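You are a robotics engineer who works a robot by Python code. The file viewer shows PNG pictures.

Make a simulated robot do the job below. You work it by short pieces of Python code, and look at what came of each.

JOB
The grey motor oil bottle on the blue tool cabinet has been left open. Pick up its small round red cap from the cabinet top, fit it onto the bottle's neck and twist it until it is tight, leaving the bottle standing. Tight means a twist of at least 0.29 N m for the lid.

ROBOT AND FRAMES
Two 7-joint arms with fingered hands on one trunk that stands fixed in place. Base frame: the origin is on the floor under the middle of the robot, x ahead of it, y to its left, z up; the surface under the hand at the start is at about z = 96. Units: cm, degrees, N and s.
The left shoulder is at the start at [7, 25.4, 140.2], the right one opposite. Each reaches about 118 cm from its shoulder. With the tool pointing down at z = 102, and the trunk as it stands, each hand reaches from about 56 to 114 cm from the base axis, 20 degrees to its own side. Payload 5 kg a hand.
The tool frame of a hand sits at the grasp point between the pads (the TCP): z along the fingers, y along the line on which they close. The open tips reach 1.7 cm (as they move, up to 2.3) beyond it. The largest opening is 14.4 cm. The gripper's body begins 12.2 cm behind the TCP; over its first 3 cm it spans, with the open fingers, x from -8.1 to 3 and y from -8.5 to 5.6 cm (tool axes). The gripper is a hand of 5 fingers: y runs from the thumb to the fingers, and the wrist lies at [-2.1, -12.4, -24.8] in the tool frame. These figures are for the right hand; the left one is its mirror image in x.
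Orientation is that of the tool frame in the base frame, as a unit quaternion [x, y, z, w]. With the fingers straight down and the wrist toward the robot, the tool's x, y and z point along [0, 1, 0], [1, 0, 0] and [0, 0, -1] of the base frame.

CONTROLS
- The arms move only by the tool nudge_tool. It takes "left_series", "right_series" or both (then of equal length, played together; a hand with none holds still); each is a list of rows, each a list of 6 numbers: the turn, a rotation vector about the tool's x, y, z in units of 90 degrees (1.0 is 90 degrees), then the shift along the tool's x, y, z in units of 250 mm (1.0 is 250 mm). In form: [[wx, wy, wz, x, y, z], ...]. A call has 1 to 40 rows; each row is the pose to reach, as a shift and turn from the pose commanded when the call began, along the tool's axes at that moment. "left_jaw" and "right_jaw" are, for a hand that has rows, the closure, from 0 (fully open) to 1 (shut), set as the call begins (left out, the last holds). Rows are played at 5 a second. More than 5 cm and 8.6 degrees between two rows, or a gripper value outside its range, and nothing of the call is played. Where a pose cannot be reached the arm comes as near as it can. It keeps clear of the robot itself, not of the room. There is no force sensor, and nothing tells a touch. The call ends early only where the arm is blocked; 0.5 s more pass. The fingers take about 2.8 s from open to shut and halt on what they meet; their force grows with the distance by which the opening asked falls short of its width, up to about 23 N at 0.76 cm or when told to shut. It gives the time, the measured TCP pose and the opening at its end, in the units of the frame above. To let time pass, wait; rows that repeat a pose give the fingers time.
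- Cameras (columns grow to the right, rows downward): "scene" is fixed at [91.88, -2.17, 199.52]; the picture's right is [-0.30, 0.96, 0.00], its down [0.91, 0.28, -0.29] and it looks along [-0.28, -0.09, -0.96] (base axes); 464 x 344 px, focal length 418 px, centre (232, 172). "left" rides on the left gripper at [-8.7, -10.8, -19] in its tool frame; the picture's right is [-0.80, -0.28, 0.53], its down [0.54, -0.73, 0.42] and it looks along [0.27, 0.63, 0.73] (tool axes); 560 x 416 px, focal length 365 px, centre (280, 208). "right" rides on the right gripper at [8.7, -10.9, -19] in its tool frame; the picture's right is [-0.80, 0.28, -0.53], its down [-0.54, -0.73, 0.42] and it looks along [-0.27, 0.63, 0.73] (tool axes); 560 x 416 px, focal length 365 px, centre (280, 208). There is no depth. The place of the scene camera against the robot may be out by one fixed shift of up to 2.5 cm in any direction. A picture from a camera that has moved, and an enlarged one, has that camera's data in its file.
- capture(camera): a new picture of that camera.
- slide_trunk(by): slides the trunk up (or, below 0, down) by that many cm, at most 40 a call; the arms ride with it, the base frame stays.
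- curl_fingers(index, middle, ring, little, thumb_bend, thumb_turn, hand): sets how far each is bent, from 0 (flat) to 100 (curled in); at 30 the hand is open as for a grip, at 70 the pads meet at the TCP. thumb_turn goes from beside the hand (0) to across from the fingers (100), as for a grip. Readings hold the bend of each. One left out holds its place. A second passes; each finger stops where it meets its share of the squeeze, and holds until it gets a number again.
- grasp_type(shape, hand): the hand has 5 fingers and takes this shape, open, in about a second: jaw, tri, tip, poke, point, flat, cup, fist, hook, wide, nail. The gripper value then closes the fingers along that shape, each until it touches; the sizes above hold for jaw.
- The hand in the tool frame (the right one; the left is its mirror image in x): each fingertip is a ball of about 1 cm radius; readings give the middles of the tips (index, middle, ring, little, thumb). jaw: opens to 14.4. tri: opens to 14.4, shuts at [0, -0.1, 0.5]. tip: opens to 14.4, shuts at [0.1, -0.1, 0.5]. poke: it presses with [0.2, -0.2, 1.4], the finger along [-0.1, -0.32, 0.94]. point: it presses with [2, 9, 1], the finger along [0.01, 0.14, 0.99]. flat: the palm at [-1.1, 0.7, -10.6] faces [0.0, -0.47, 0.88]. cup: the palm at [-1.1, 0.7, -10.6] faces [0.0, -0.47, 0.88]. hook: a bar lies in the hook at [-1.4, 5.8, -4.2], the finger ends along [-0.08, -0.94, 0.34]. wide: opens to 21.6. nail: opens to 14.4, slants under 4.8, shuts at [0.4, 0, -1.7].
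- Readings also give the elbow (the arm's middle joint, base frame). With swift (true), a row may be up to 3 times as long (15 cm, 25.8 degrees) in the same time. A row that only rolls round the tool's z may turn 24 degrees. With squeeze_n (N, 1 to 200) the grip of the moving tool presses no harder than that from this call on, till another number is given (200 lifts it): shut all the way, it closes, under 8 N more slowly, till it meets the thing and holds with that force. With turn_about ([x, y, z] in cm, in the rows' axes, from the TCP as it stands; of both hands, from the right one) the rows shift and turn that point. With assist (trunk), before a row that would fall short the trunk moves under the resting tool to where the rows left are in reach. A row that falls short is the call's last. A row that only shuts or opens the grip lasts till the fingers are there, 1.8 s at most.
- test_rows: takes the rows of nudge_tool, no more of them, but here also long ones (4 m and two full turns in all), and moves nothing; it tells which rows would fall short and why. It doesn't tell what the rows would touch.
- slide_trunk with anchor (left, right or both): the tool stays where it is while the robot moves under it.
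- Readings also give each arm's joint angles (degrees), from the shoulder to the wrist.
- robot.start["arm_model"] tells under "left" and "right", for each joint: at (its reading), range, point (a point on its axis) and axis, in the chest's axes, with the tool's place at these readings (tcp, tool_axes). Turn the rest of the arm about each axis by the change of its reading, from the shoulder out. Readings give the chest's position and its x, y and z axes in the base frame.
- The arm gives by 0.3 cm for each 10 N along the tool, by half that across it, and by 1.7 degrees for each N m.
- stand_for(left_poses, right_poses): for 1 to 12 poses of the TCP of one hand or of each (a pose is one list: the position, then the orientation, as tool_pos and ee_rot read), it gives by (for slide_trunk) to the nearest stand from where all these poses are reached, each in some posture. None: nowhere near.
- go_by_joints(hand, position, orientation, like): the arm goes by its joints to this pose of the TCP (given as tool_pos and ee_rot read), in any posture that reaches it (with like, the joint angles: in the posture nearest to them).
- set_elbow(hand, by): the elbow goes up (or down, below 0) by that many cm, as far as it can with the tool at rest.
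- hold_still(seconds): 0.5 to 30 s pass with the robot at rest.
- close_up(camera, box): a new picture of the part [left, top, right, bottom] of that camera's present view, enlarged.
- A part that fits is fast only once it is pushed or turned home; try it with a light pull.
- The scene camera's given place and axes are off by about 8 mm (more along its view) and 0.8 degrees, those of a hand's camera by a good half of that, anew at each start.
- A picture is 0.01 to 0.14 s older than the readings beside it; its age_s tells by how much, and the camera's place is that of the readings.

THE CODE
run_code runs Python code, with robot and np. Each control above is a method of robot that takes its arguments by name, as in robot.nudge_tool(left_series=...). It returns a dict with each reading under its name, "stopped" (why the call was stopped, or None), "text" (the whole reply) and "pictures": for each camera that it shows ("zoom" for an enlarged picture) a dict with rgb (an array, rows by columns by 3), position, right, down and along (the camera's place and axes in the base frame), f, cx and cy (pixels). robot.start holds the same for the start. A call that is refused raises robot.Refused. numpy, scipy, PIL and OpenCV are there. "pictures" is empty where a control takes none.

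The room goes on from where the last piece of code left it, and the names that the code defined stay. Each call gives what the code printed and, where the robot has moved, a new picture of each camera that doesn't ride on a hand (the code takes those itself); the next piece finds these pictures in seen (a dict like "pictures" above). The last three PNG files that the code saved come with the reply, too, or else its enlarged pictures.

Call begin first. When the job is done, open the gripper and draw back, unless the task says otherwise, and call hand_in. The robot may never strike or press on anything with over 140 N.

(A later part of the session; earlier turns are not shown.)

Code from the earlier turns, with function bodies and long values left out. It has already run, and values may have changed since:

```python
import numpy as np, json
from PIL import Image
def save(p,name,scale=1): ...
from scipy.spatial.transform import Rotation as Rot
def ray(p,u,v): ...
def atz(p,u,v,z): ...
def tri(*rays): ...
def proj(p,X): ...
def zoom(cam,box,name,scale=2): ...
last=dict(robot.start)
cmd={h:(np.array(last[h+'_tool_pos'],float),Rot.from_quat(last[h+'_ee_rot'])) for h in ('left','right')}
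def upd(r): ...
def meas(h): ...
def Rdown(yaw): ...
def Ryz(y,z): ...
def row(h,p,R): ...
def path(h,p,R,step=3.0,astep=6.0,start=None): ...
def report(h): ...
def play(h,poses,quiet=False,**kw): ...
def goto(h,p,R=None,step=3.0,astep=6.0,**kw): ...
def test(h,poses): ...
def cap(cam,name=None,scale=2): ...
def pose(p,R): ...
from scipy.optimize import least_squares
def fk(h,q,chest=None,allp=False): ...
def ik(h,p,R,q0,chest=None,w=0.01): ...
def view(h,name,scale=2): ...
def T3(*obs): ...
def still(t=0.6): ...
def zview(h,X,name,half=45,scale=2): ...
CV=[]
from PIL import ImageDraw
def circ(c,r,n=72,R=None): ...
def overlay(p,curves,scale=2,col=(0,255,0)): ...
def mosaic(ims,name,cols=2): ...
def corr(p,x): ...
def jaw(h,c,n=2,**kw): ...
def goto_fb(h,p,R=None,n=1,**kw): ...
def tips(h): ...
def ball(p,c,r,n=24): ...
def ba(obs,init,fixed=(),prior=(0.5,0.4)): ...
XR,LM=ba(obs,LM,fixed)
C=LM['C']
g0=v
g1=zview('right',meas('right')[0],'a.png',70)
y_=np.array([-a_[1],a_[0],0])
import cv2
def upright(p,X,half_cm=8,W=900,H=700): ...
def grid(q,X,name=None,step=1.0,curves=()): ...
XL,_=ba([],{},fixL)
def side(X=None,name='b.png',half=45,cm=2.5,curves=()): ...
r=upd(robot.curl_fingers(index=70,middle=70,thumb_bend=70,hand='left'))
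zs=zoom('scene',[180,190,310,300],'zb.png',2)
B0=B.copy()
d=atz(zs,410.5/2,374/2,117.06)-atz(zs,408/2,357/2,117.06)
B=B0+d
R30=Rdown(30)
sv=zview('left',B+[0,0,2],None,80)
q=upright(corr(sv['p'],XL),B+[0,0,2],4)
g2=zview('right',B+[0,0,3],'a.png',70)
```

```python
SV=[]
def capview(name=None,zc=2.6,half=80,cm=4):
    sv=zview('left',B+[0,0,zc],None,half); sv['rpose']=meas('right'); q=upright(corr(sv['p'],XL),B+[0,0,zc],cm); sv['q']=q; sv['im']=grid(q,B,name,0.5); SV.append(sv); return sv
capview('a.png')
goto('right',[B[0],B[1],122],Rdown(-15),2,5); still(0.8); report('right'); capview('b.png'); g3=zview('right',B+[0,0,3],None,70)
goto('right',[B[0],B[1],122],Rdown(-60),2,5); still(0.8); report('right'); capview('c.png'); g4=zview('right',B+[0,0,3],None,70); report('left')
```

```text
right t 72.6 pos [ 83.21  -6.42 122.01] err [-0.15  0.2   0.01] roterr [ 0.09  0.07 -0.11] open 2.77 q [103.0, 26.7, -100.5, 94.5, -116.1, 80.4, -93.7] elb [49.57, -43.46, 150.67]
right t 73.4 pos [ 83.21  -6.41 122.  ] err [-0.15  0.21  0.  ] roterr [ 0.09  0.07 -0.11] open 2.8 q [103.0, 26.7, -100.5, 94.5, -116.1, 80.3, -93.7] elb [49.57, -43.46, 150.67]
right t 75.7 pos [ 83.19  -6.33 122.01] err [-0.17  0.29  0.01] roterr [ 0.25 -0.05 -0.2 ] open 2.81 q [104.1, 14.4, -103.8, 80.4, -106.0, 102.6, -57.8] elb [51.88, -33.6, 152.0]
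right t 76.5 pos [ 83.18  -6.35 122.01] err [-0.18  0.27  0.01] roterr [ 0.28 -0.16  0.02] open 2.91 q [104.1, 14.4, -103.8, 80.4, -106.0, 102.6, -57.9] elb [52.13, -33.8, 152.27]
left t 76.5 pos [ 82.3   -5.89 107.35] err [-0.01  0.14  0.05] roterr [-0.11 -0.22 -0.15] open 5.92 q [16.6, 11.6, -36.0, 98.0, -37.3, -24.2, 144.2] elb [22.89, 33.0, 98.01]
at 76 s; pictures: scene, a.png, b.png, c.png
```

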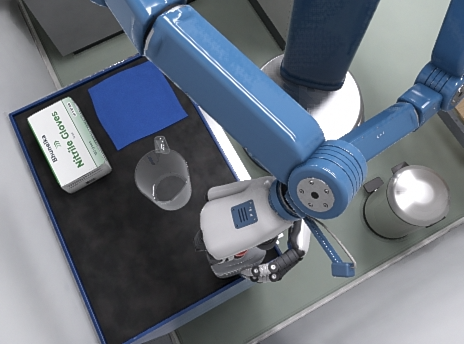

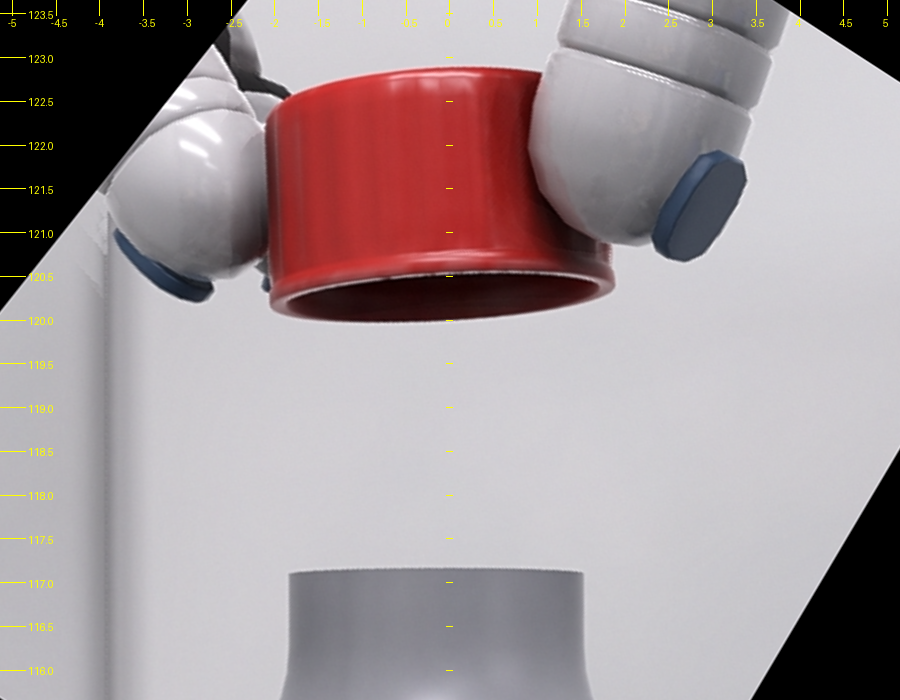

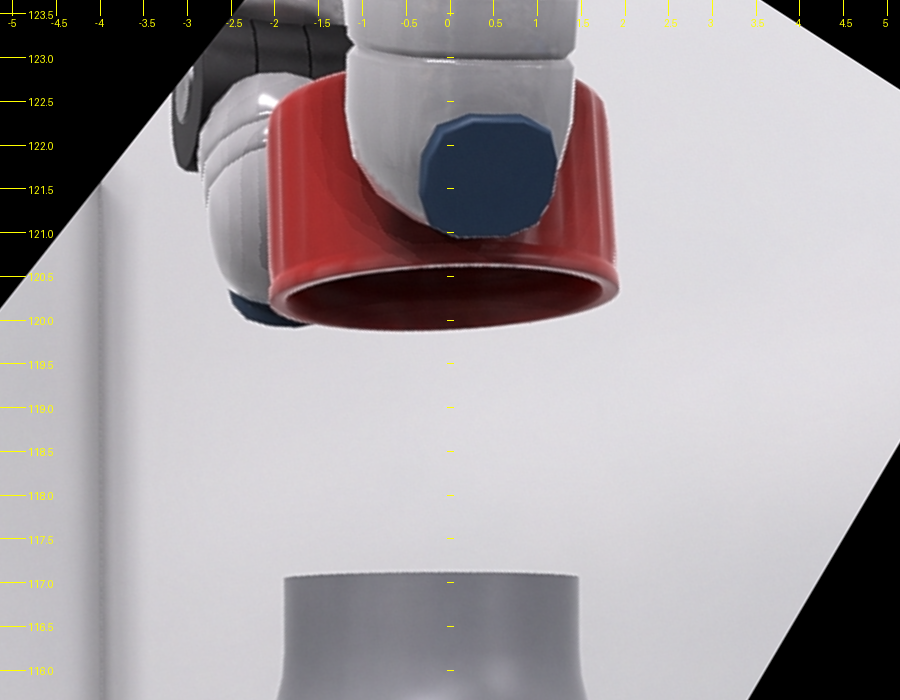

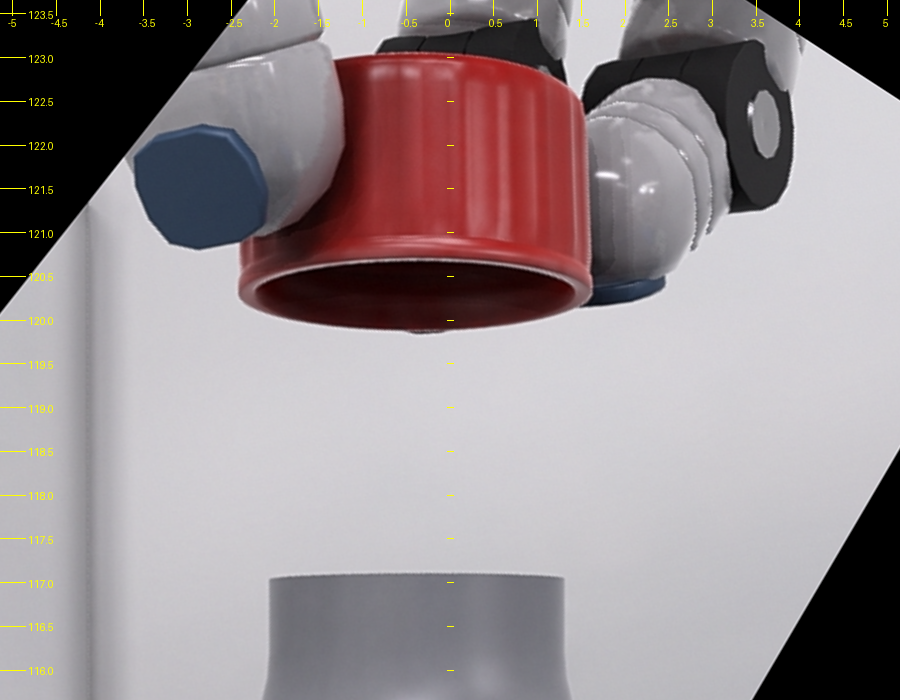

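```python
from scipy.spatial import ConvexHull
def redcontour(rgb):
    a=np.asarray(rgb).astype(float); m=((a[...,0]-np.maximum(a[...,1],a[...,2]))/(a[...,0]+12)>0.33)
    m=cv2.morphologyEx(m.astype(np.uint8),cv2.MORPH_CLOSE,np.ones((5,5),np.uint8))
    cs,_=cv2.findContours(m,cv2.RETR_EXTERNAL,cv2.CHAIN_APPROX_NONE); c=max(cs,key=cv2.contourArea)[:,0,:].astype(float)+0.5
    hull=ConvexHull(c); dd=(c@hull.equations[:,:2].T+hull.equations[:,2]).max(1)
    return c[dd>-1.5][::3]
def projn(p,X):
    d=X-p['position']; z=d@p['along']; return np.c_[p['cx']+p['f']*(d@p['right'])/z,p['cy']+p['f']*(d@p['down'])/z]
def capmesh(c,Rc,sh):  # c: centre of the bottom; Rc: z up along the cap
    rb,rw,h=sh
    prof=[(rb-0.05,0),(rb,0.06),(rb,0.16),(rw,h-0.14),(rw-0.04,h-0.04),(rw-0.13,h)]
    return c+Rc.apply(np.vstack([circ([0,0,z],r,48) for r,z in prof]))
def sdist(p,mesh,pts):
    H=ConvexHull(projn(p,mesh)); d=(mesh.mean(0)-p['position'])@p['along']
    return ((pts@H.equations[:,:2].T+H.equations[:,2]).max(1)+0.5)*d/p['f']
def tiltR(t): return Rot.from_rotvec(np.radians([t[0],t[1],0]))
# shape from the views on the table
cps=[(corr(v['p'],XR),redcontour(v['p']['rgb'])) for v in CV]
def f(x):
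    out=[]
    for i,(p,pts) in enumerate(cps): out+=list(sdist(p,capmesh(C-[0,0,x[2]]+[x[3+2*i],x[4+2*i],0],Rot.identity(),x[:3]),pts))
    return np.array(out)
s=least_squares(f,np.r_[1.92,1.87,2.15,np.zeros(8)],loss='cauchy',f_scale=0.02); print(s.x.round(3),np.std(s.fun)); SH=s.x[:3]
FL=Rot.from_euler('x',180,degrees=True)
def capworld(x,rp): 
    p,R=rp; return p+R.apply(x[:3]),R*tiltR(x[3:5])*FL
for g in (g0,g1,g2,g3,g4):
    p=corr(g['p'],XR);pts=redcontour(p['rgb'])
    s=least_squares(lambda x:sdist(p,capmesh(*capworld(x,g['pose']),SH),pts),[0,-0.3,1.8,0,0],loss='cauchy',f_scale=0.02); print('right cam',s.x.round(2),np.median(abs(s.fun)).round(3))
for v in SV:
    p=corr(v['p'],XL);pts=redcontour(p['rgb'])
    s=least_squares(lambda x:sdist(p,capmesh(*capworld(x,v['rpose']),SH),pts),[0,-0.3,1.8,0,0],loss='cauchy',f_scale=0.02); c,Rc=capworld(s.x,v['rpose']); print('left cam',s.x.round(2),np.median(abs(s.fun)).round(3),c.round(2),Rc.apply([0,0,1]).round(3))
    v['fit']=s.x
mosaic([overlay(corr(v['p'],XL),[capmesh(*capworld(v['fit'],v['rpose']),SH)[48:96:2],capmesh(*capworld(v['fit'],v['rpose']),SH)[144:192:2]],1) for v in SV],'m.png')
```

```text
[ 2.003  1.959  2.177  0.031 -0.011 -0.07  -0.131  0.159 -0.009  0.018
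 -0.037] 0.010322262897660563
right cam [-0.03 -0.13  2.01  0.76  0.21] 0.007
right cam [-0.11 -0.17  1.96 -1.42 -4.49] 0.01
right cam [-0.4   0.01  2.21 -0.32 -4.82] 0.009
right cam [-0.38  0.03  2.1  -1.   -2.45] 0.012
right cam [-0.34 -0.1   2.17 -1.24 -2.87] 0.008
left cam [-0.89  0.47  1.63  2.44 -1.98] 0.006 [ 84.13  -6.86 120.43] [0.015 0.051 0.999]
left cam [-0.18  0.79  1.62  2.79 -1.9 ] 0.006 [ 83.92  -6.79 120.38] [0.057 0.018 0.998]
left cam [ 0.53  0.38  1.62  2.86 -3.1 ] 0.008 [ 83.83  -6.41 120.39] [ 0.069 -0.021  0.997]
at 76 s; pictures: m.png
```

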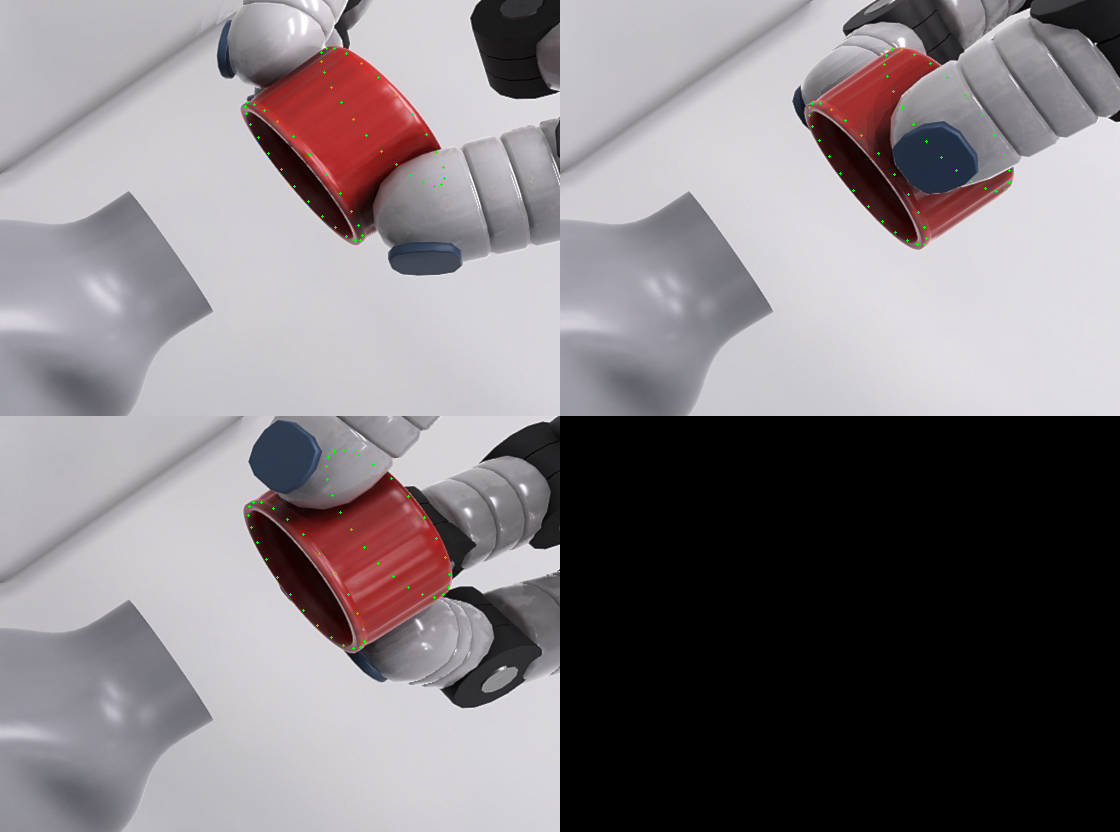

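```python
from scipy.ndimage import map_coordinates,gaussian_filter
def refine(rgb,pts):
    a=np.asarray(rgb).astype(float); ch=gaussian_filter(a[...,0]-0.5*(a[...,1]+a[...,2]),0.7); lum=gaussian_filter(a[...,1],0.7)
    H=ConvexHull(pts); n=H.equations[(pts@H.equations[:,:2].T+H.equations[:,2]).argmax(1),:2]
    t=np.arange(-6,6.01,0.25); out=[]
    for p,nn in zip(pts,n):
        xy=p-0.5+np.outer(t,nn); c=map_coordinates(ch,xy[:,::-1].T,order=1,mode='nearest'); l=map_coordinates(lum,xy[:,::-1].T,order=1,mode='nearest')
        g=np.gradient(l) if l[-1]>120 else -np.gradient(c)
        k=g.argmax(); w=np.clip(g-0.5*g[k],0,None); out.append(p+nn*((w@t)/w.sum()-0.5))
    return np.array(out)
def edges(p): return refine(p['rgb'],redcontour(p['rgb']))
cps=[(corr(v['p'],XR),edges(v['p'])) for v in CV]
s=least_squares(f,np.r_[1.92,1.87,2.15,np.zeros(8)],loss='cauchy',f_scale=0.02); print(s.x.round(3),np.std(s.fun)); SH=s.x[:3]
Rs=[(corr(g['p'],XR),edges(g['p']),g['pose']) for g in (g2,g3,g4)]
Ls=[(corr(v['p'],XL),edges(v['p']),v['rpose']) for v in SV]
def fj(x):
    out=[]
    for p,pts,rp in Rs: out+=list(sdist(p,capmesh(*capworld(x[:5],rp),SH*x[5]),pts)*0.7)
    for i,(p,pts,rp) in enumerate(Ls):
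        c,Rc=capworld(x[:5],rp); out+=list(sdist(p,capmesh(c+x[6+3*i:9+3*i],Rc,SH*x[5]),pts))
    out=np.array(out); out=np.sign(out)*np.sqrt(np.log1p((out/0.02)**2))*0.3
    off=x[6:].reshape(-1,3)
    return np.r_[out,(x[5]-1)/0.02,(off-off.mean(0)).ravel()/0.06,off.mean(0)/[0.3,0.3,0.08]]
s=least_squares(fj,np.r_[0,-0.3,1.75,2.5,-2,1,np.zeros(9)]); print(s.x[:6].round(3)); print(s.x[6:].reshape(-1,3).round(2)); CH=s.x[:5]; SH2=SH*s.x[5]
mosaic([overlay(corr(g['p'],XR),[capmesh(*capworld(CH,g['pose']),SH2)[48:96:2],capmesh(*capworld(CH,g['pose']),SH2)[144:192:2],circ(B,1.69,36)],2).crop((200,100,900,750)) for g in (g2,g3,g4)],'m.png')
```

```text
[ 1.986  1.921  2.148  0.033 -0.008 -0.067 -0.129  0.16  -0.01   0.02
 -0.033] 0.007990216532577275
[-0.199 -0.249  1.761  2.353 -2.384  0.992]
[[ 0.24  0.08 -0.03]
 [ 0.26  0.07 -0.03]
 [ 0.25  0.13 -0.03]]
at 76 s; pictures: m.png
```

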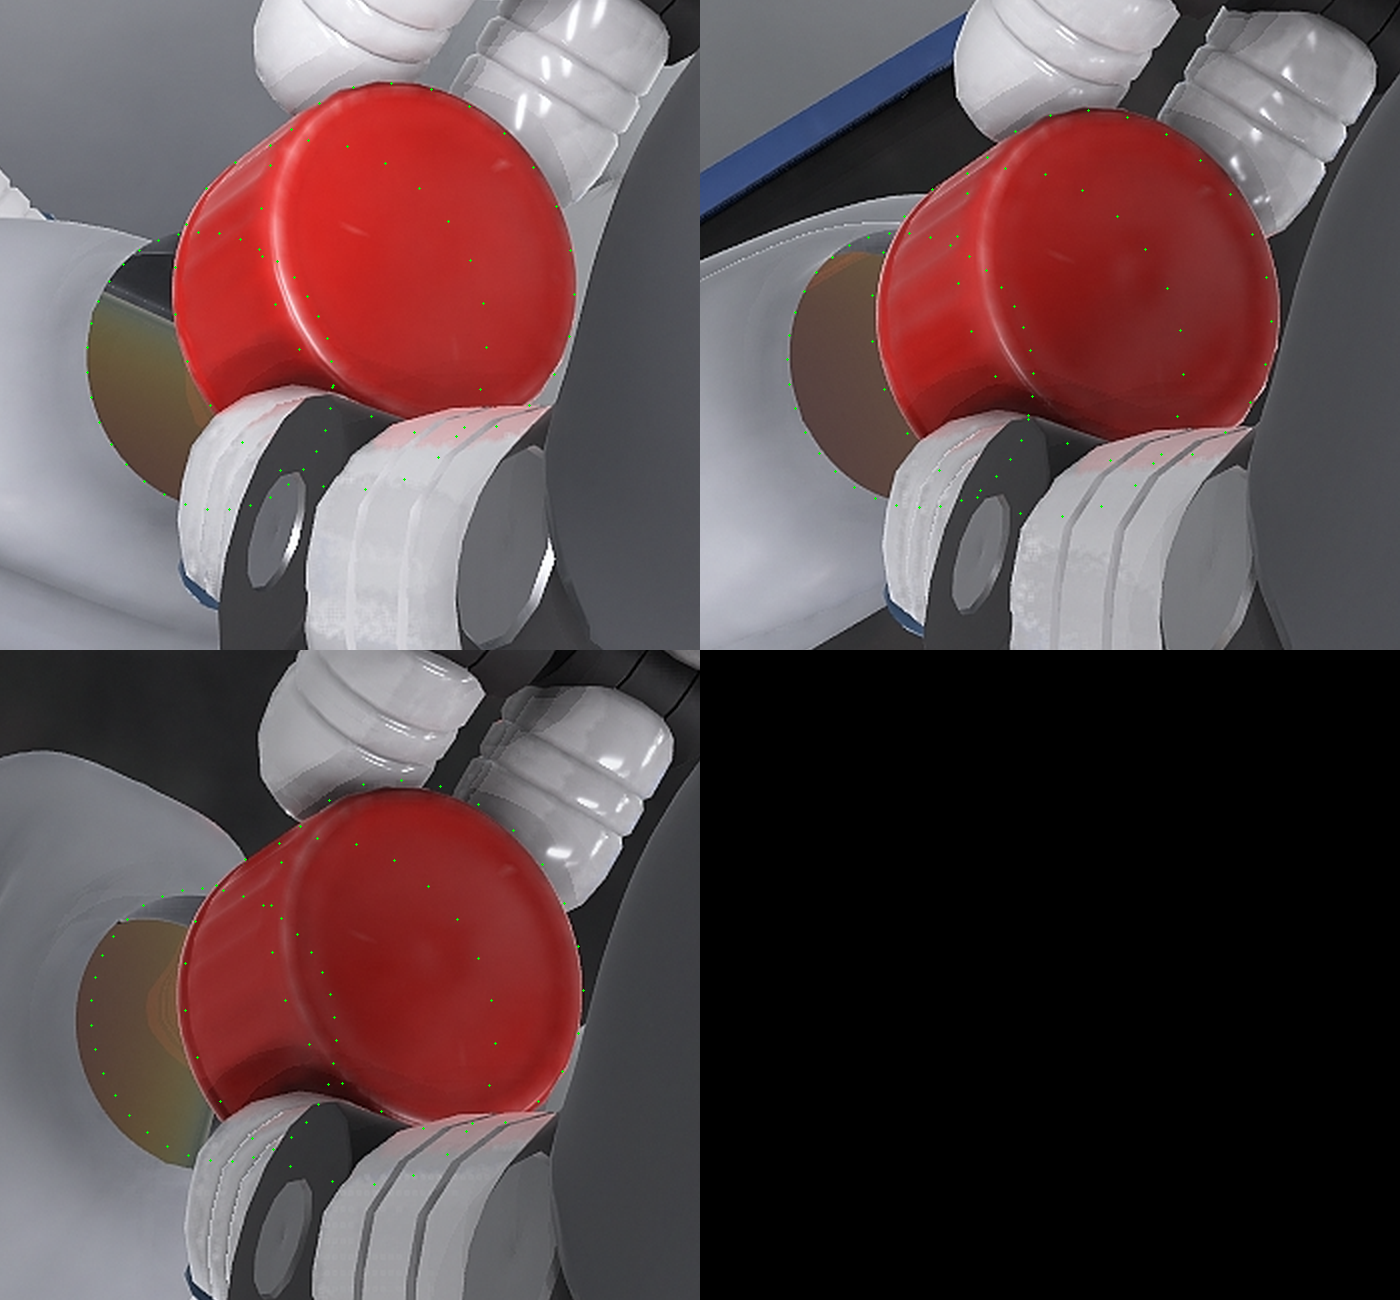

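```python
def cappose(c,yaw,ch=None):
    ch=CH if ch is None else ch
    R=Rdown(yaw)*tiltR(ch[3:5]).inv(); return np.array(c,float)-R.apply(ch[:3]),R
ps=[cappose([B[0],B[1],120.3],y) for y in np.linspace(-60,35,20)]
test('right',ps)
play('right',ps)
p,R=cappose([B[0],B[1],117.7],35)
e=meas('right')[0]-cmd['right'][0]
goto('right',p-e,R,0.7); still(0.8); report('right'); report('left'); print('cap by reading',capworld(CH,meas('right'))[0].round(2),capworld(CH,meas('right'))[1].apply([0,0,1]).round(3))
sv=capview('a.png',zc=1.0,half=62,cm=3)
g=zview('right',B+[0,0,1.5],None,60)
overlay(corr(g['p'],XR),[capmesh(*capworld(CH,g['pose']),SH2)[48:96:2],circ(B,1.69,36)],2).save('b.png')
```

```text
every row is in reach
right fingertips at the last pose, as now bent (base frame): [[84.3, -3.9, 121.7], [86.0, -5.8, 121.7], [84.8, -10.0, 131.2], [85.7, -11.5, 131.9], [81.0, -7.8, 121.6]]
right t 81.0 pos [ 83.37  -6.19 122.05] err [-0.07  0.23 -0.03] roterr [ 0.12 -0.06  0.07] open 2.91 q [101.3, 36.2, -99.7, 93.0, -96.2, 49.2, -152.4] elb [46.22, -50.19, 148.57]
right t 82.4 pos [ 83.57  -6.45 119.47] err [ 0.07  0.2  -0.03] roterr [ 0.33  0.1  -0.18] open 2.9 q [100.5, 36.3, -101.5, 93.2, -97.5, 47.0, -151.6] elb [46.36, -50.29, 147.68]
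right t 83.2 pos [ 83.58  -6.45 119.49] err [ 0.08  0.2  -0.01] roterr [ 0.33 -0.16 -0.08] open 2.9 q [100.5, 36.3, -101.5, 93.2, -97.5, 47.0, -151.6] elb [46.36, -50.29, 147.68]
left t 83.2 pos [ 82.3   -5.91 107.34] err [-0.01  0.12  0.04] roterr [ 0.03 -0.11 -0.08] open 5.92 q [16.8, 11.8, -36.1, 98.4, -36.9, -24.7, 143.9] elb [23.13, 32.58, 97.75]
cap by reading [ 83.51  -6.64 117.71] [-0.003 -0.006  1.   ]
at 83 s; pictures: scene, a.png, b.png
```

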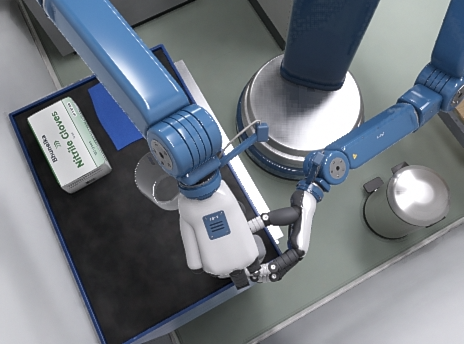

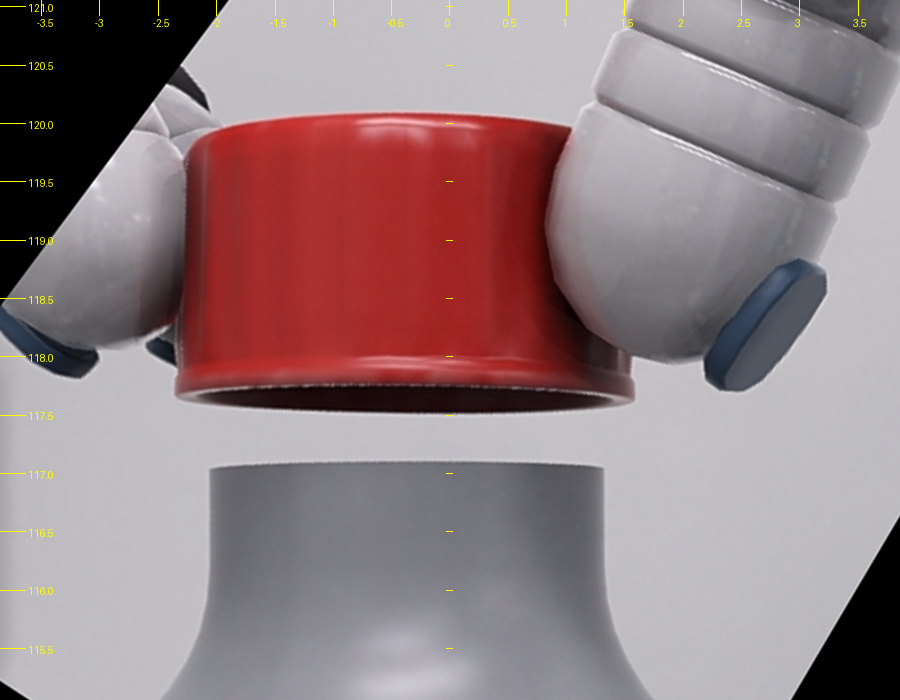

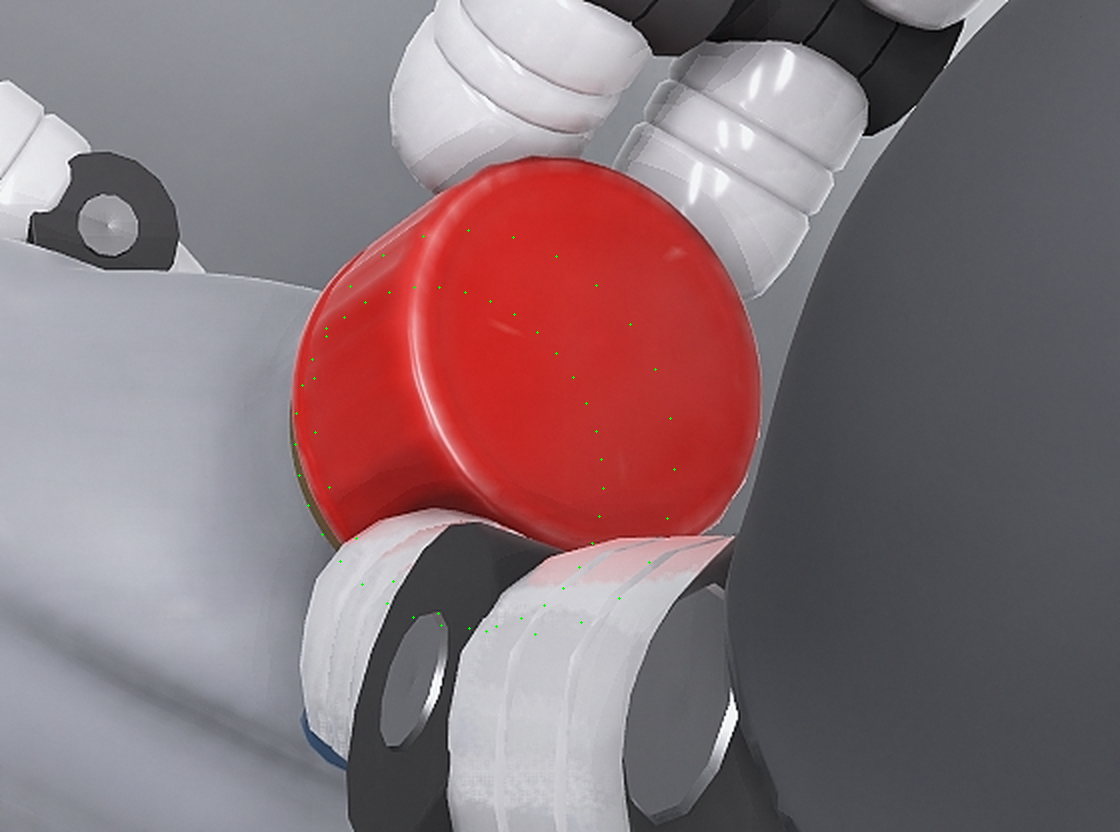

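```python
def capfit(sv):
    p=corr(sv['p'],XL);pts=edges(sv['p']); c0,R0=capworld(CH,sv['rpose'])
    al=sv['q']['along']
    def ff(x): 
        o=sdist(p,capmesh(x[:3],tiltR(x[3:5]),SH2),pts); return o
    s=least_squares(ff,np.r_[c0,0,0],loss='cauchy',f_scale=0.02)
    d=s.x[:3]-B; up=tiltR(s.x[3:5]).apply([0,0,1])
    print('  cap seen: lateral %.2f along %.2f z %.2f lean lat %.1f along %.1f | by reading'%(d@sv['q']['right'],d@al,s.x[2],np.degrees(up@sv['q']['right']),np.degrees(up@al)),c0.round(2)); return s.x
capfit(sv)
ims=[]
for dz in (0.45,0.4,0.3):
    goto('right',cmd['right'][0]-[0,0,dz],step=0.15); still(0.5)
    sv=capview(None,zc=0.5,half=62,cm=3); capfit(sv); ims.append(sv['im'].resize((675,525)))
report('left'); print(last['right_fingertips'])
mosaic(ims,'m.png')
```

```text
cap seen: lateral -0.37 along -0.06 z 117.64 lean lat 0.6 along 0.6 | by reading [ 83.51  -6.64 117.71]
right t 84.2 pos [ 83.57  -6.52 118.93] err [ 0.07  0.13 -0.12] roterr [ 0.33  0.1  -0.18] open 2.9 q [100.2, 36.3, -101.6, 93.2, -97.8, 46.7, -151.5] elb [46.21, -50.23, 147.47]
  cap seen: lateral -0.33 along -0.09 z 117.23 lean lat 0.4 along -0.0 | by reading [ 83.51  -6.72 117.17]
right t 86.1 pos [ 83.52  -6.53 118.65] err [ 0.02  0.12 -0.  ] roterr [ 0.12 -0.05 -0.18] open 2.86 q [100.0, 36.3, -101.7, 93.3, -98.1, 46.5, -151.3] elb [46.29, -50.07, 147.67]
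  cap seen: lateral -0.08 along 0.62 z 117.03 lean lat 0.1 along -0.3 | by reading [ 83.44  -6.73 116.98]
right t 87.4 pos [ 83.43  -6.51 118.63] err [-0.07  0.14  0.28] roterr [ 0.23 -0.11 -0.08] open 2.8 q [99.9, 36.3, -101.7, 93.3, -98.3, 46.4, -151.2] elb [46.3, -50.38, 147.36]
  cap seen: lateral 0.01 along -0.10 z 116.70 lean lat 0.0 along -1.2 | by reading [ 83.36  -6.71 116.84]
left t 87.9 pos [ 82.2   -5.78 107.21] err [-0.11  0.25 -0.09] roterr [ 0.03 -0.11 -0.08] open 5.92 q [16.8, 11.8, -36.1, 98.3, -36.9, -24.6, 143.9] elb [23.13, 32.58, 97.75]
[[1.15, 2.23, 0.52], [-1.26, 2.47, 0.48], [-3.61, -0.52, -9.35], [-5.33, -0.72, -10.03], [0.01, -2.91, 0.46]]
at 88 s; pictures: scene, m.png
```

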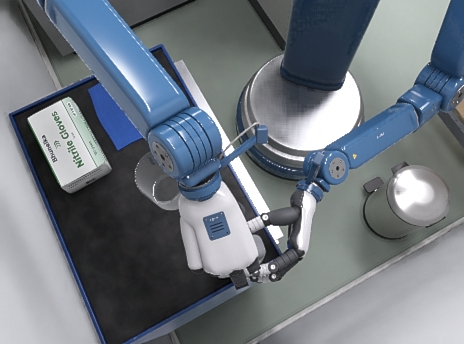

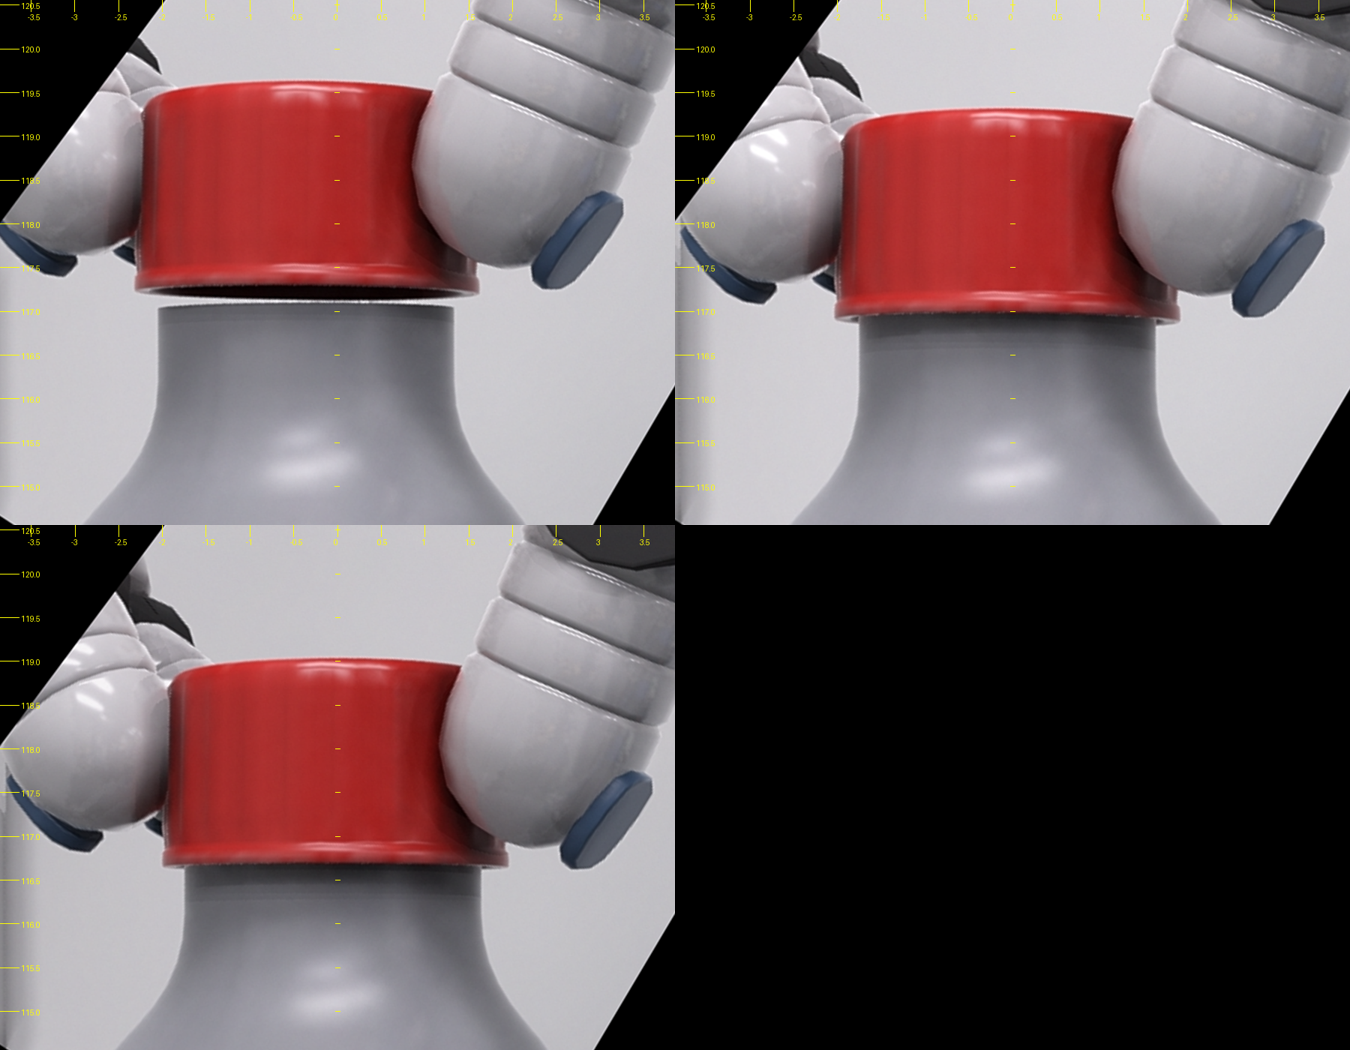

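```python
REF=corr(SV[4]['p'],XL)
NB=B+SV[4]['q']['right']*(-0.35)   # the neck as seen from this reference pose
u0,v0_=proj(SV[4]['full'],B+[0,0,0.6]); LBOX=[int(u0-66*1.346),int(v0_-66),int(u0+66*1.346),int(v0_+66)]; LBOX[2]=min(LBOX[2],560); print(LBOX)
def asref(z):
    p=dict(z)
    for k in('position','right','down','along'): p[k]=REF[k]
    return p
def look(label=''):
    z=robot.close_up(camera='left',box=LBOX)['pictures']['zoom']; return analyse(z,label)
def analyse(z,label=''):
    p=asref(z); q=upright(p,NB+[0,0,0.5],3); im=grid(q,NB,None,0.5); ImageDraw.Draw(im).text((700,680),label,fill=(255,255,0))
    try:
        pts=edges(p); al=q['along']
        def ff(x): return np.r_[sdist(p,capmesh(x[:3],tiltR(x[3:5]),SH2),pts),0.2*((x[:3]-NB)@al)]
        best=min((least_squares(ff,np.r_[NB[:2],z0,0,0],loss='cauchy',f_scale=0.02) for z0 in (116.8,116.3,115.8)),key=lambda s:s.cost); s=best
        d=s.x[:3]-NB; up=tiltR(s.x[3:5]).apply([0,0,1])
        print(label,'cap: lateral %.2f along %.2f z %.3f lean lat %.1f along %.1f'%(d@q['right'],d@al,s.x[2],np.degrees(up@q['right']),np.degrees(up@al)))
    except Exception as ex: print('fit failed',ex)
    return im.resize((675,525))
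for v in SV[4:]: analyse(v['p'])
ims=[look('now')]
for dz in (0.25,0.25,0.25):
    goto('right',cmd['right'][0]-[0,0,dz],step=0.12); still(0.5); ims.append(look('cmd z %.2f'%cmd['right'][0][2])); print(last['right_fingertips'])
mosaic(ims,'m.png')
```

```text
[341, 133, 519, 265]
 cap: lateral 0.01 along -0.01 z 117.237 lean lat 0.4 along 0.1
 cap: lateral 0.03 along 0.02 z 117.066 lean lat 0.2 along -1.8
 cap: lateral 0.05 along -0.00 z 116.789 lean lat 0.0 along -1.2
now cap: lateral 0.05 along 0.00 z 116.790 lean lat -0.0 along -1.2
right t 88.6 pos [ 83.44  -6.48 118.58] err [-0.06  0.17  0.48] roterr [ 0.12 -0.05 -0.18] open 2.8 q [99.8, 36.3, -101.7, 93.2, -98.3, 46.5, -151.3] elb [46.28, -50.08, 147.18]
cmd z 118.10 cap: lateral 0.03 along 0.01 z 116.784 lean lat -0.2 along -1.2
[[1.21, 2.05, 0.65], [-1.28, 2.34, 0.53], [-3.61, -0.52, -9.35], [-5.33, -0.72, -10.03], [0.01, -2.91, 0.46]]
right t 90.1 pos [ 83.35  -6.38 118.58] err [-0.15  0.27  0.73] roterr [ 0.12 -0.05 -0.18] open 2.96 q [99.7, 36.2, -101.7, 93.1, -98.3, 46.4, -151.3] elb [46.28, -50.08, 147.18]
cmd z 117.85 cap: lateral 0.01 along -0.00 z 116.777 lean lat -0.3 along -1.2
[[1.21, 2.05, 0.65], [-1.28, 2.34, 0.53], [-3.61, -0.52, -9.35], [-5.33, -0.72, -10.03], [0.01, -2.91, 0.46]]
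right t 91.5 pos [ 83.56  -6.32 118.37] err [0.06 0.33 0.77] roterr [ 0.27 -0.26 -0.19] open 3.03 q [99.6, 36.2, -101.6, 93.1, -98.5, 46.3, -151.2] elb [46.45, -50.34, 147.24]
cmd z 117.60 cap: lateral 0.00 along 0.01 z 116.770 lean lat -0.3 along -1.1
[[1.21, 2.05, 0.65], [-1.28, 2.34, 0.53], [-3.61, -0.52, -9.35], [-5.33, -0.72, -10.03], [0.01, -2.91, 0.46]]
at 92 s; pictures: scene, m.png
```

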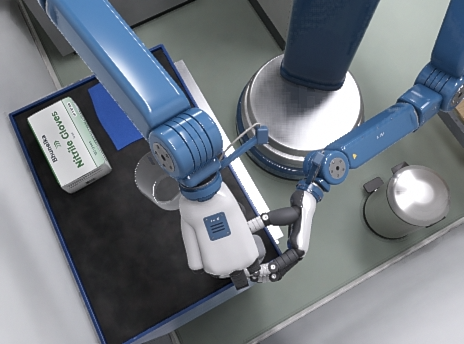

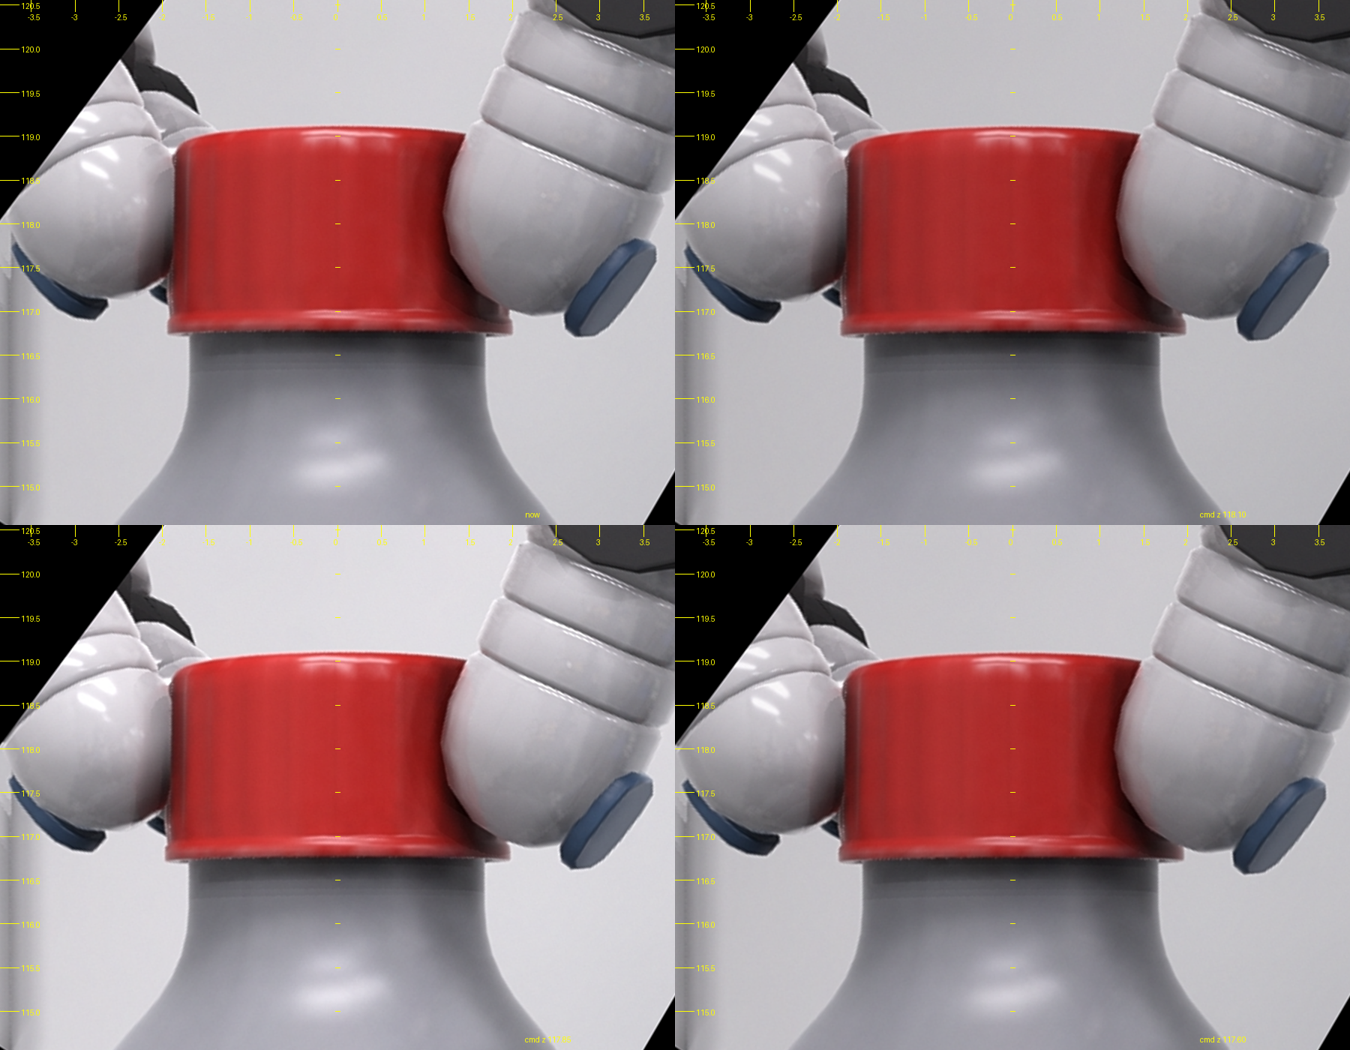

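```python
cc,_=capworld(CH,cmd['right']); print(cc)
cc[2]=116.5
goto('right',*cappose(cc,35),step=0.3); ims=[look('eased')]
def twist(y0,y1,dz=0.0,step=4,**kw):
    global cc
    n=max(1,int(np.ceil(abs(y1-y0)/step))); ps=[cappose(cc-[0,0,dz*k/n],y0+(y1-y0)*k/n) for k in range(1,n+1)]
    r=play('right',ps,**kw); cc=cc-[0,0,dz]; return r
def top(name=None,half=60):
    g=zview('right',B+[0,0,1.2],None,half); 
    return g
tv=[top()]
twist(35,-10,0.04); still(0.5); ims.append(look('yaw -10')); tv.append(top()); report('left'); print(last['right_fingertips'])
mosaic(ims+[overlay(g['p'],[],1) for g in tv],'m.png')
```

```text
[ 83.43166035  -6.84948201 115.82613855]
right t 92.8 pos [ 83.47  -6.47 118.56] err [-0.03  0.18  0.28] roterr [ 0.23 -0.11 -0.08] open 3.01 q [99.7, 36.3, -101.6, 93.3, -98.4, 46.5, -151.2] elb [46.44, -50.23, 147.18]
eased cap: lateral 0.03 along -0.01 z 116.774 lean lat -0.2 along -1.1
right t 95.5 pos [ 83.62  -6.45 118.54] err [-0.01  0.31  0.3 ] roterr [ 0.17 -0.14  0.02] open 2.93 q [102.7, 28.9, -104.9, 97.7, -120.3, 71.7, -92.4] elb [48.71, -45.14, 149.93]
yaw -10 cap: lateral 0.05 along -0.00 z 116.745 lean lat -0.7 along -1.1
left t 96.0 pos [ 82.19  -5.8  107.22] err [-0.12  0.23 -0.08] roterr [-0.04 -0.07 -0.22] open 5.92 q [16.7, 11.7, -36.1, 98.1, -37.0, -24.3, 144.0] elb [23.31, 32.7, 98.12]
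[[1.21, 2.05, 0.65], [-1.28, 2.3, 0.45], [-3.61, -0.52, -9.35], [-5.33, -0.72, -10.03], [0.01, -2.91, 0.46]]
at 96 s; pictures: scene, m.png
```

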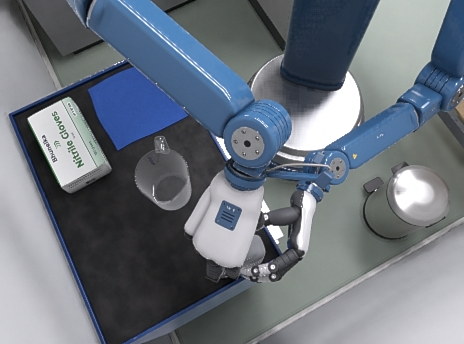

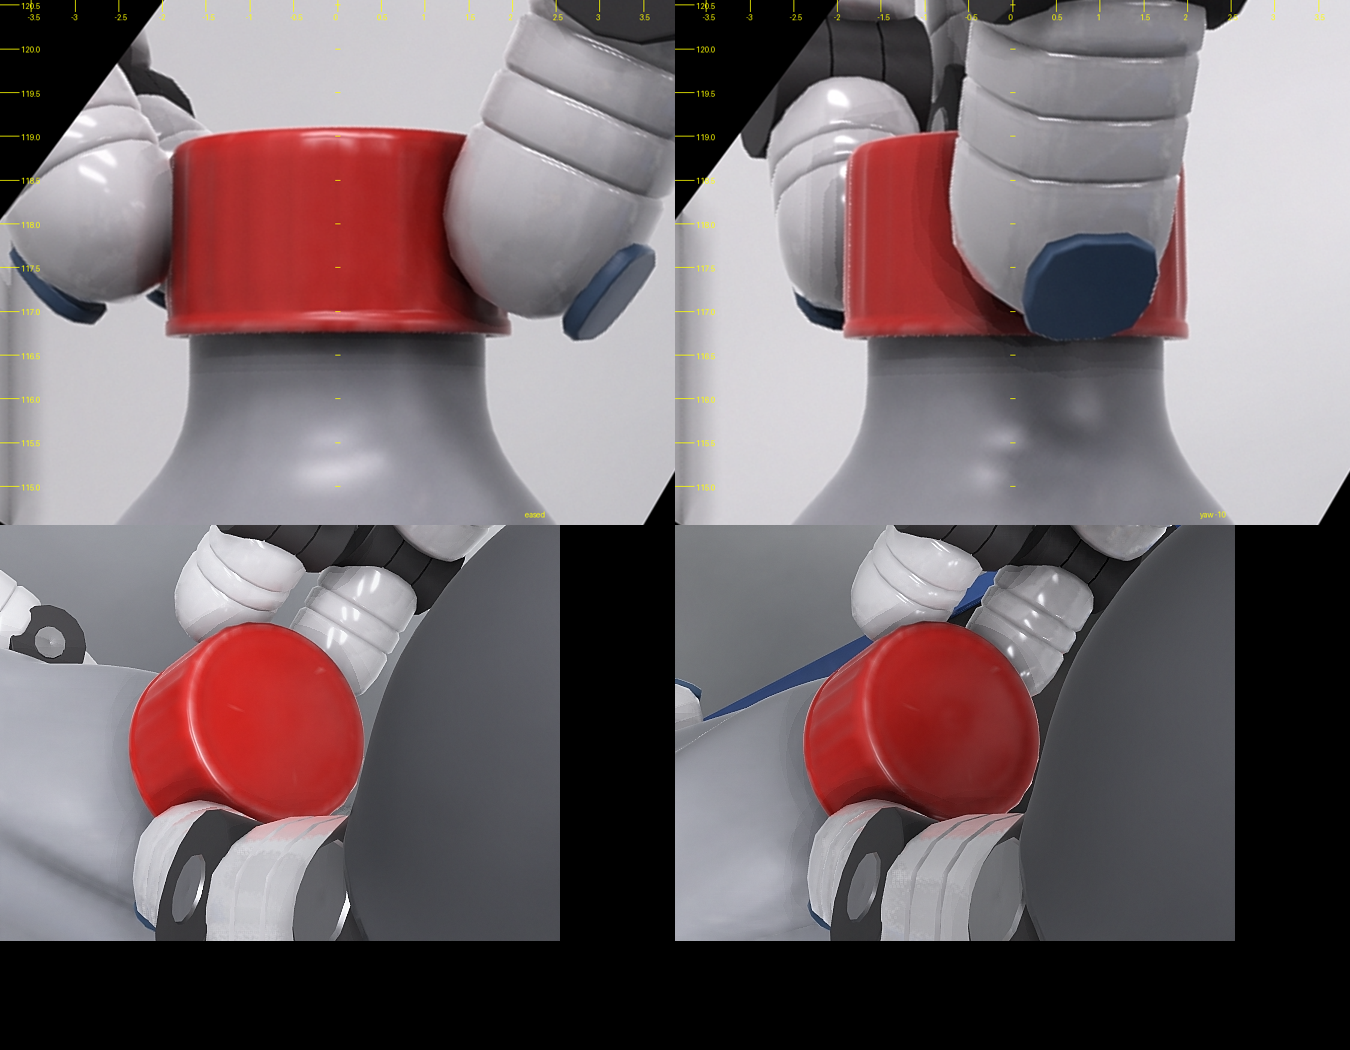

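```python
twist(-10,-65,0.04); still(0.5); ims=[look('yaw -65')]; tv.append(top()); report('left'); print(last['right_fingertips'])
mosaic(ims+[overlay(tv[-1]['p'],[],1)],'m.png')
```

```text
right t 99.2 pos [ 83.54  -6.73 118.48] err [-0.08  0.23  0.28] roterr [ 0.04 -0.38 -0.26] open 2.89 q [101.9, 13.3, -105.6, 80.5, -108.3, 103.1, -50.1] elb [52.61, -32.63, 150.27]
yaw -65 cap: lateral 0.07 along -0.29 z 116.653 lean lat 0.1 along -1.2
left t 99.7 pos [ 82.17  -5.84 107.36] err [-0.14  0.19  0.06] roterr [-0.07 -0.14 -0.19] open 5.92 q [16.6, 11.7, -36.0, 98.1, -37.0, -24.2, 144.0] elb [23.31, 32.7, 98.12]
[[1.21, 2.05, 0.65], [-1.28, 2.3, 0.45], [-3.61, -0.52, -9.35], [-5.33, -0.72, -10.03], [0.03, -2.97, 0.36]]
at 100 s; pictures: scene, m.png
```

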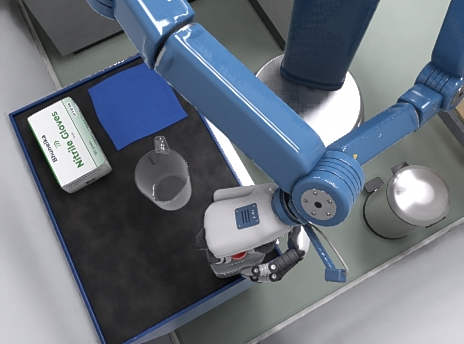

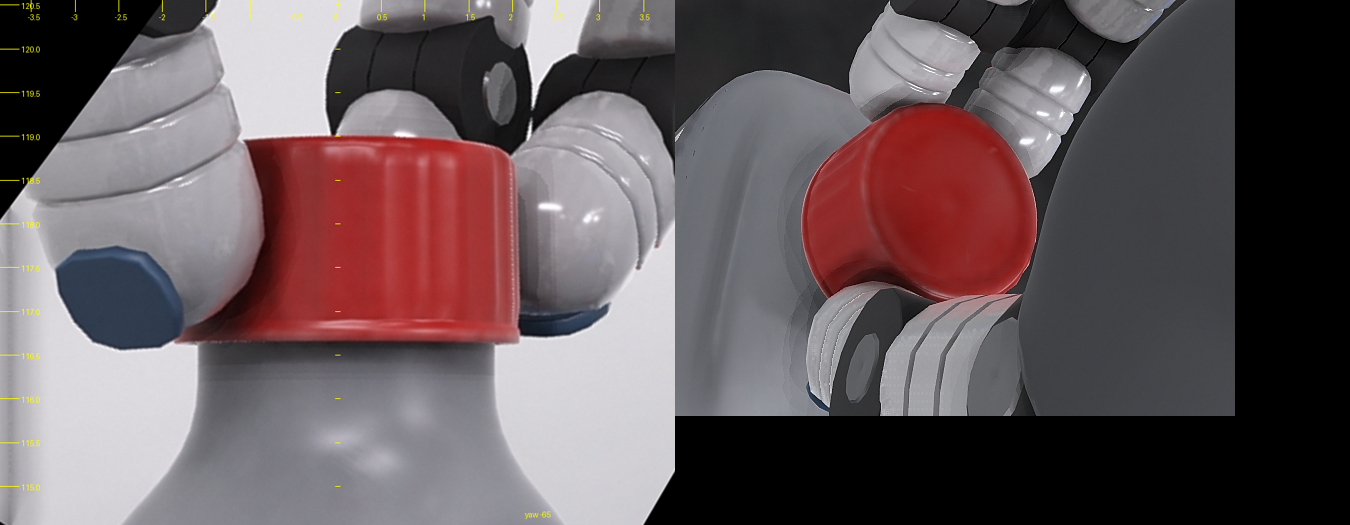

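```python
print('cap by reading',capworld(CH,meas('right'))[0].round(2))
cc[2]+=0.27
goto('right',*cappose(cc,-65),step=0.3,quiet=True)
jaw('right',0.58,n=3); report('right')
ims=[look('released')]
CH1=np.array([-0.05,-0.15,1.72,0,0]); CH0=CH.copy(); CH=CH1
ps=[cappose(cc,y) for y in np.linspace(-60,35,17)]
play('right',ps); still(0.5); report('left')
ims.append(look('open, yaw 35')); tv.append(top())
def topfit(g,z):
    p=corr(g['p'],XR); pts=edges(p)
    s=least_squares(lambda x:sdist(p,capmesh(np.r_[x,z],Rot.identity(),SH2),pts),B[:2],loss='cauchy',f_scale=0.02); return np.r_[s.x,z]
def topimg(g,z,S=400):
    c=topfit(g,z); p=corr(g['p'],XR); t=(np.arange(S)+0.5-S/2)/(S/2)*2.1
    U,V=np.meshgrid(t,t); X=np.c_[c[0]-V.ravel(),c[1]-U.ravel(),np.full(U.size,z+SH2[2])]   # up = +x, left = +y
    uv=projn(p,X)-0.5; a=np.asarray(p['rgb']).astype(float)[...,1]
    im=map_coordinates(a,uv[:,::-1].T,order=1).reshape(S,S); hp=gaussian_filter(im,1.5)-gaussian_filter(im,9)
    return c,hp
def topshow(g,z,label=''):
    c,hp=topimg(g,z); im=Image.fromarray(np.clip(110+hp*14,0,255).astype(np.uint8)).convert('RGB'); ImageDraw.Draw(im).text((5,5),label,fill=(255,255,0)); 
    print(label,'cap at',c.round(2),'in tool',g['pose'][1].inv().apply(c-g['pose'][0]).round(2)); return im
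mosaic(ims,'m.png')
mosaic([topshow(g,z,l) for g,z,l in zip(tv,(116.78,116.74,116.66,116.66),('start','-45','-100','open'))],'t.png',4)
```

```text
cap by reading [ 83.41  -6.57 116.67]
right jaw 0.58 open 6.02 bend [53.0, 53.0, 95.0, 96.0, 53.0, 100.0] tips [[1.28, 3.94, 0.52], [-1.28, 4.03, 0.51], [-3.52, -1.02, -7.92], [-5.13, -1.2, -8.8], [-0.03, -4.12, 0.46]]
right t 102.7 pos [ 83.63  -6.72 118.53] err [0.01 0.24 0.06] roterr [ 0.12 -0.24 -0.04] open 6.02 q [102.0, 13.2, -105.6, 80.4, -108.2, 103.2, -50.4] elb [52.45, -32.88, 150.37]
released cap: lateral 0.07 along -0.02 z 116.676 lean lat 0.1 along -0.8
right t 106.7 pos [ 83.35  -6.58 118.51] err [-0.18  0.14  0.1 ] roterr [-0.15 -0.05 -0.03] open 6.02 q [99.9, 34.7, -101.8, 92.5, -99.4, 49.7, -151.5] elb [46.88, -49.5, 148.17]
left t 107.2 pos [ 82.22  -5.93 107.38] err [-0.09  0.1   0.08] roterr [-0.15 -0.11 -0.12] open 5.92 q [16.3, 11.4, -35.7, 97.8, -37.6, -23.8, 144.1] elb [22.51, 32.53, 98.23]
open, yaw 35 cap: lateral 0.03 along 0.06 z 116.689 lean lat -0.1 along -0.7
start cap at [ 83.28  -6.63 116.78] in tool [-0.1  -0.32  1.76]
-45 cap at [ 83.32  -6.57 116.74] in tool [-0.22 -0.33  1.78]
-100 cap at [ 83.31  -6.5  116.66] in tool [-0.26 -0.36  1.77]
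open cap at [ 83.55  -6.49 116.66] in tool [-0.04  0.23  1.86]
at 107 s; pictures: scene, m.png, t.png
```

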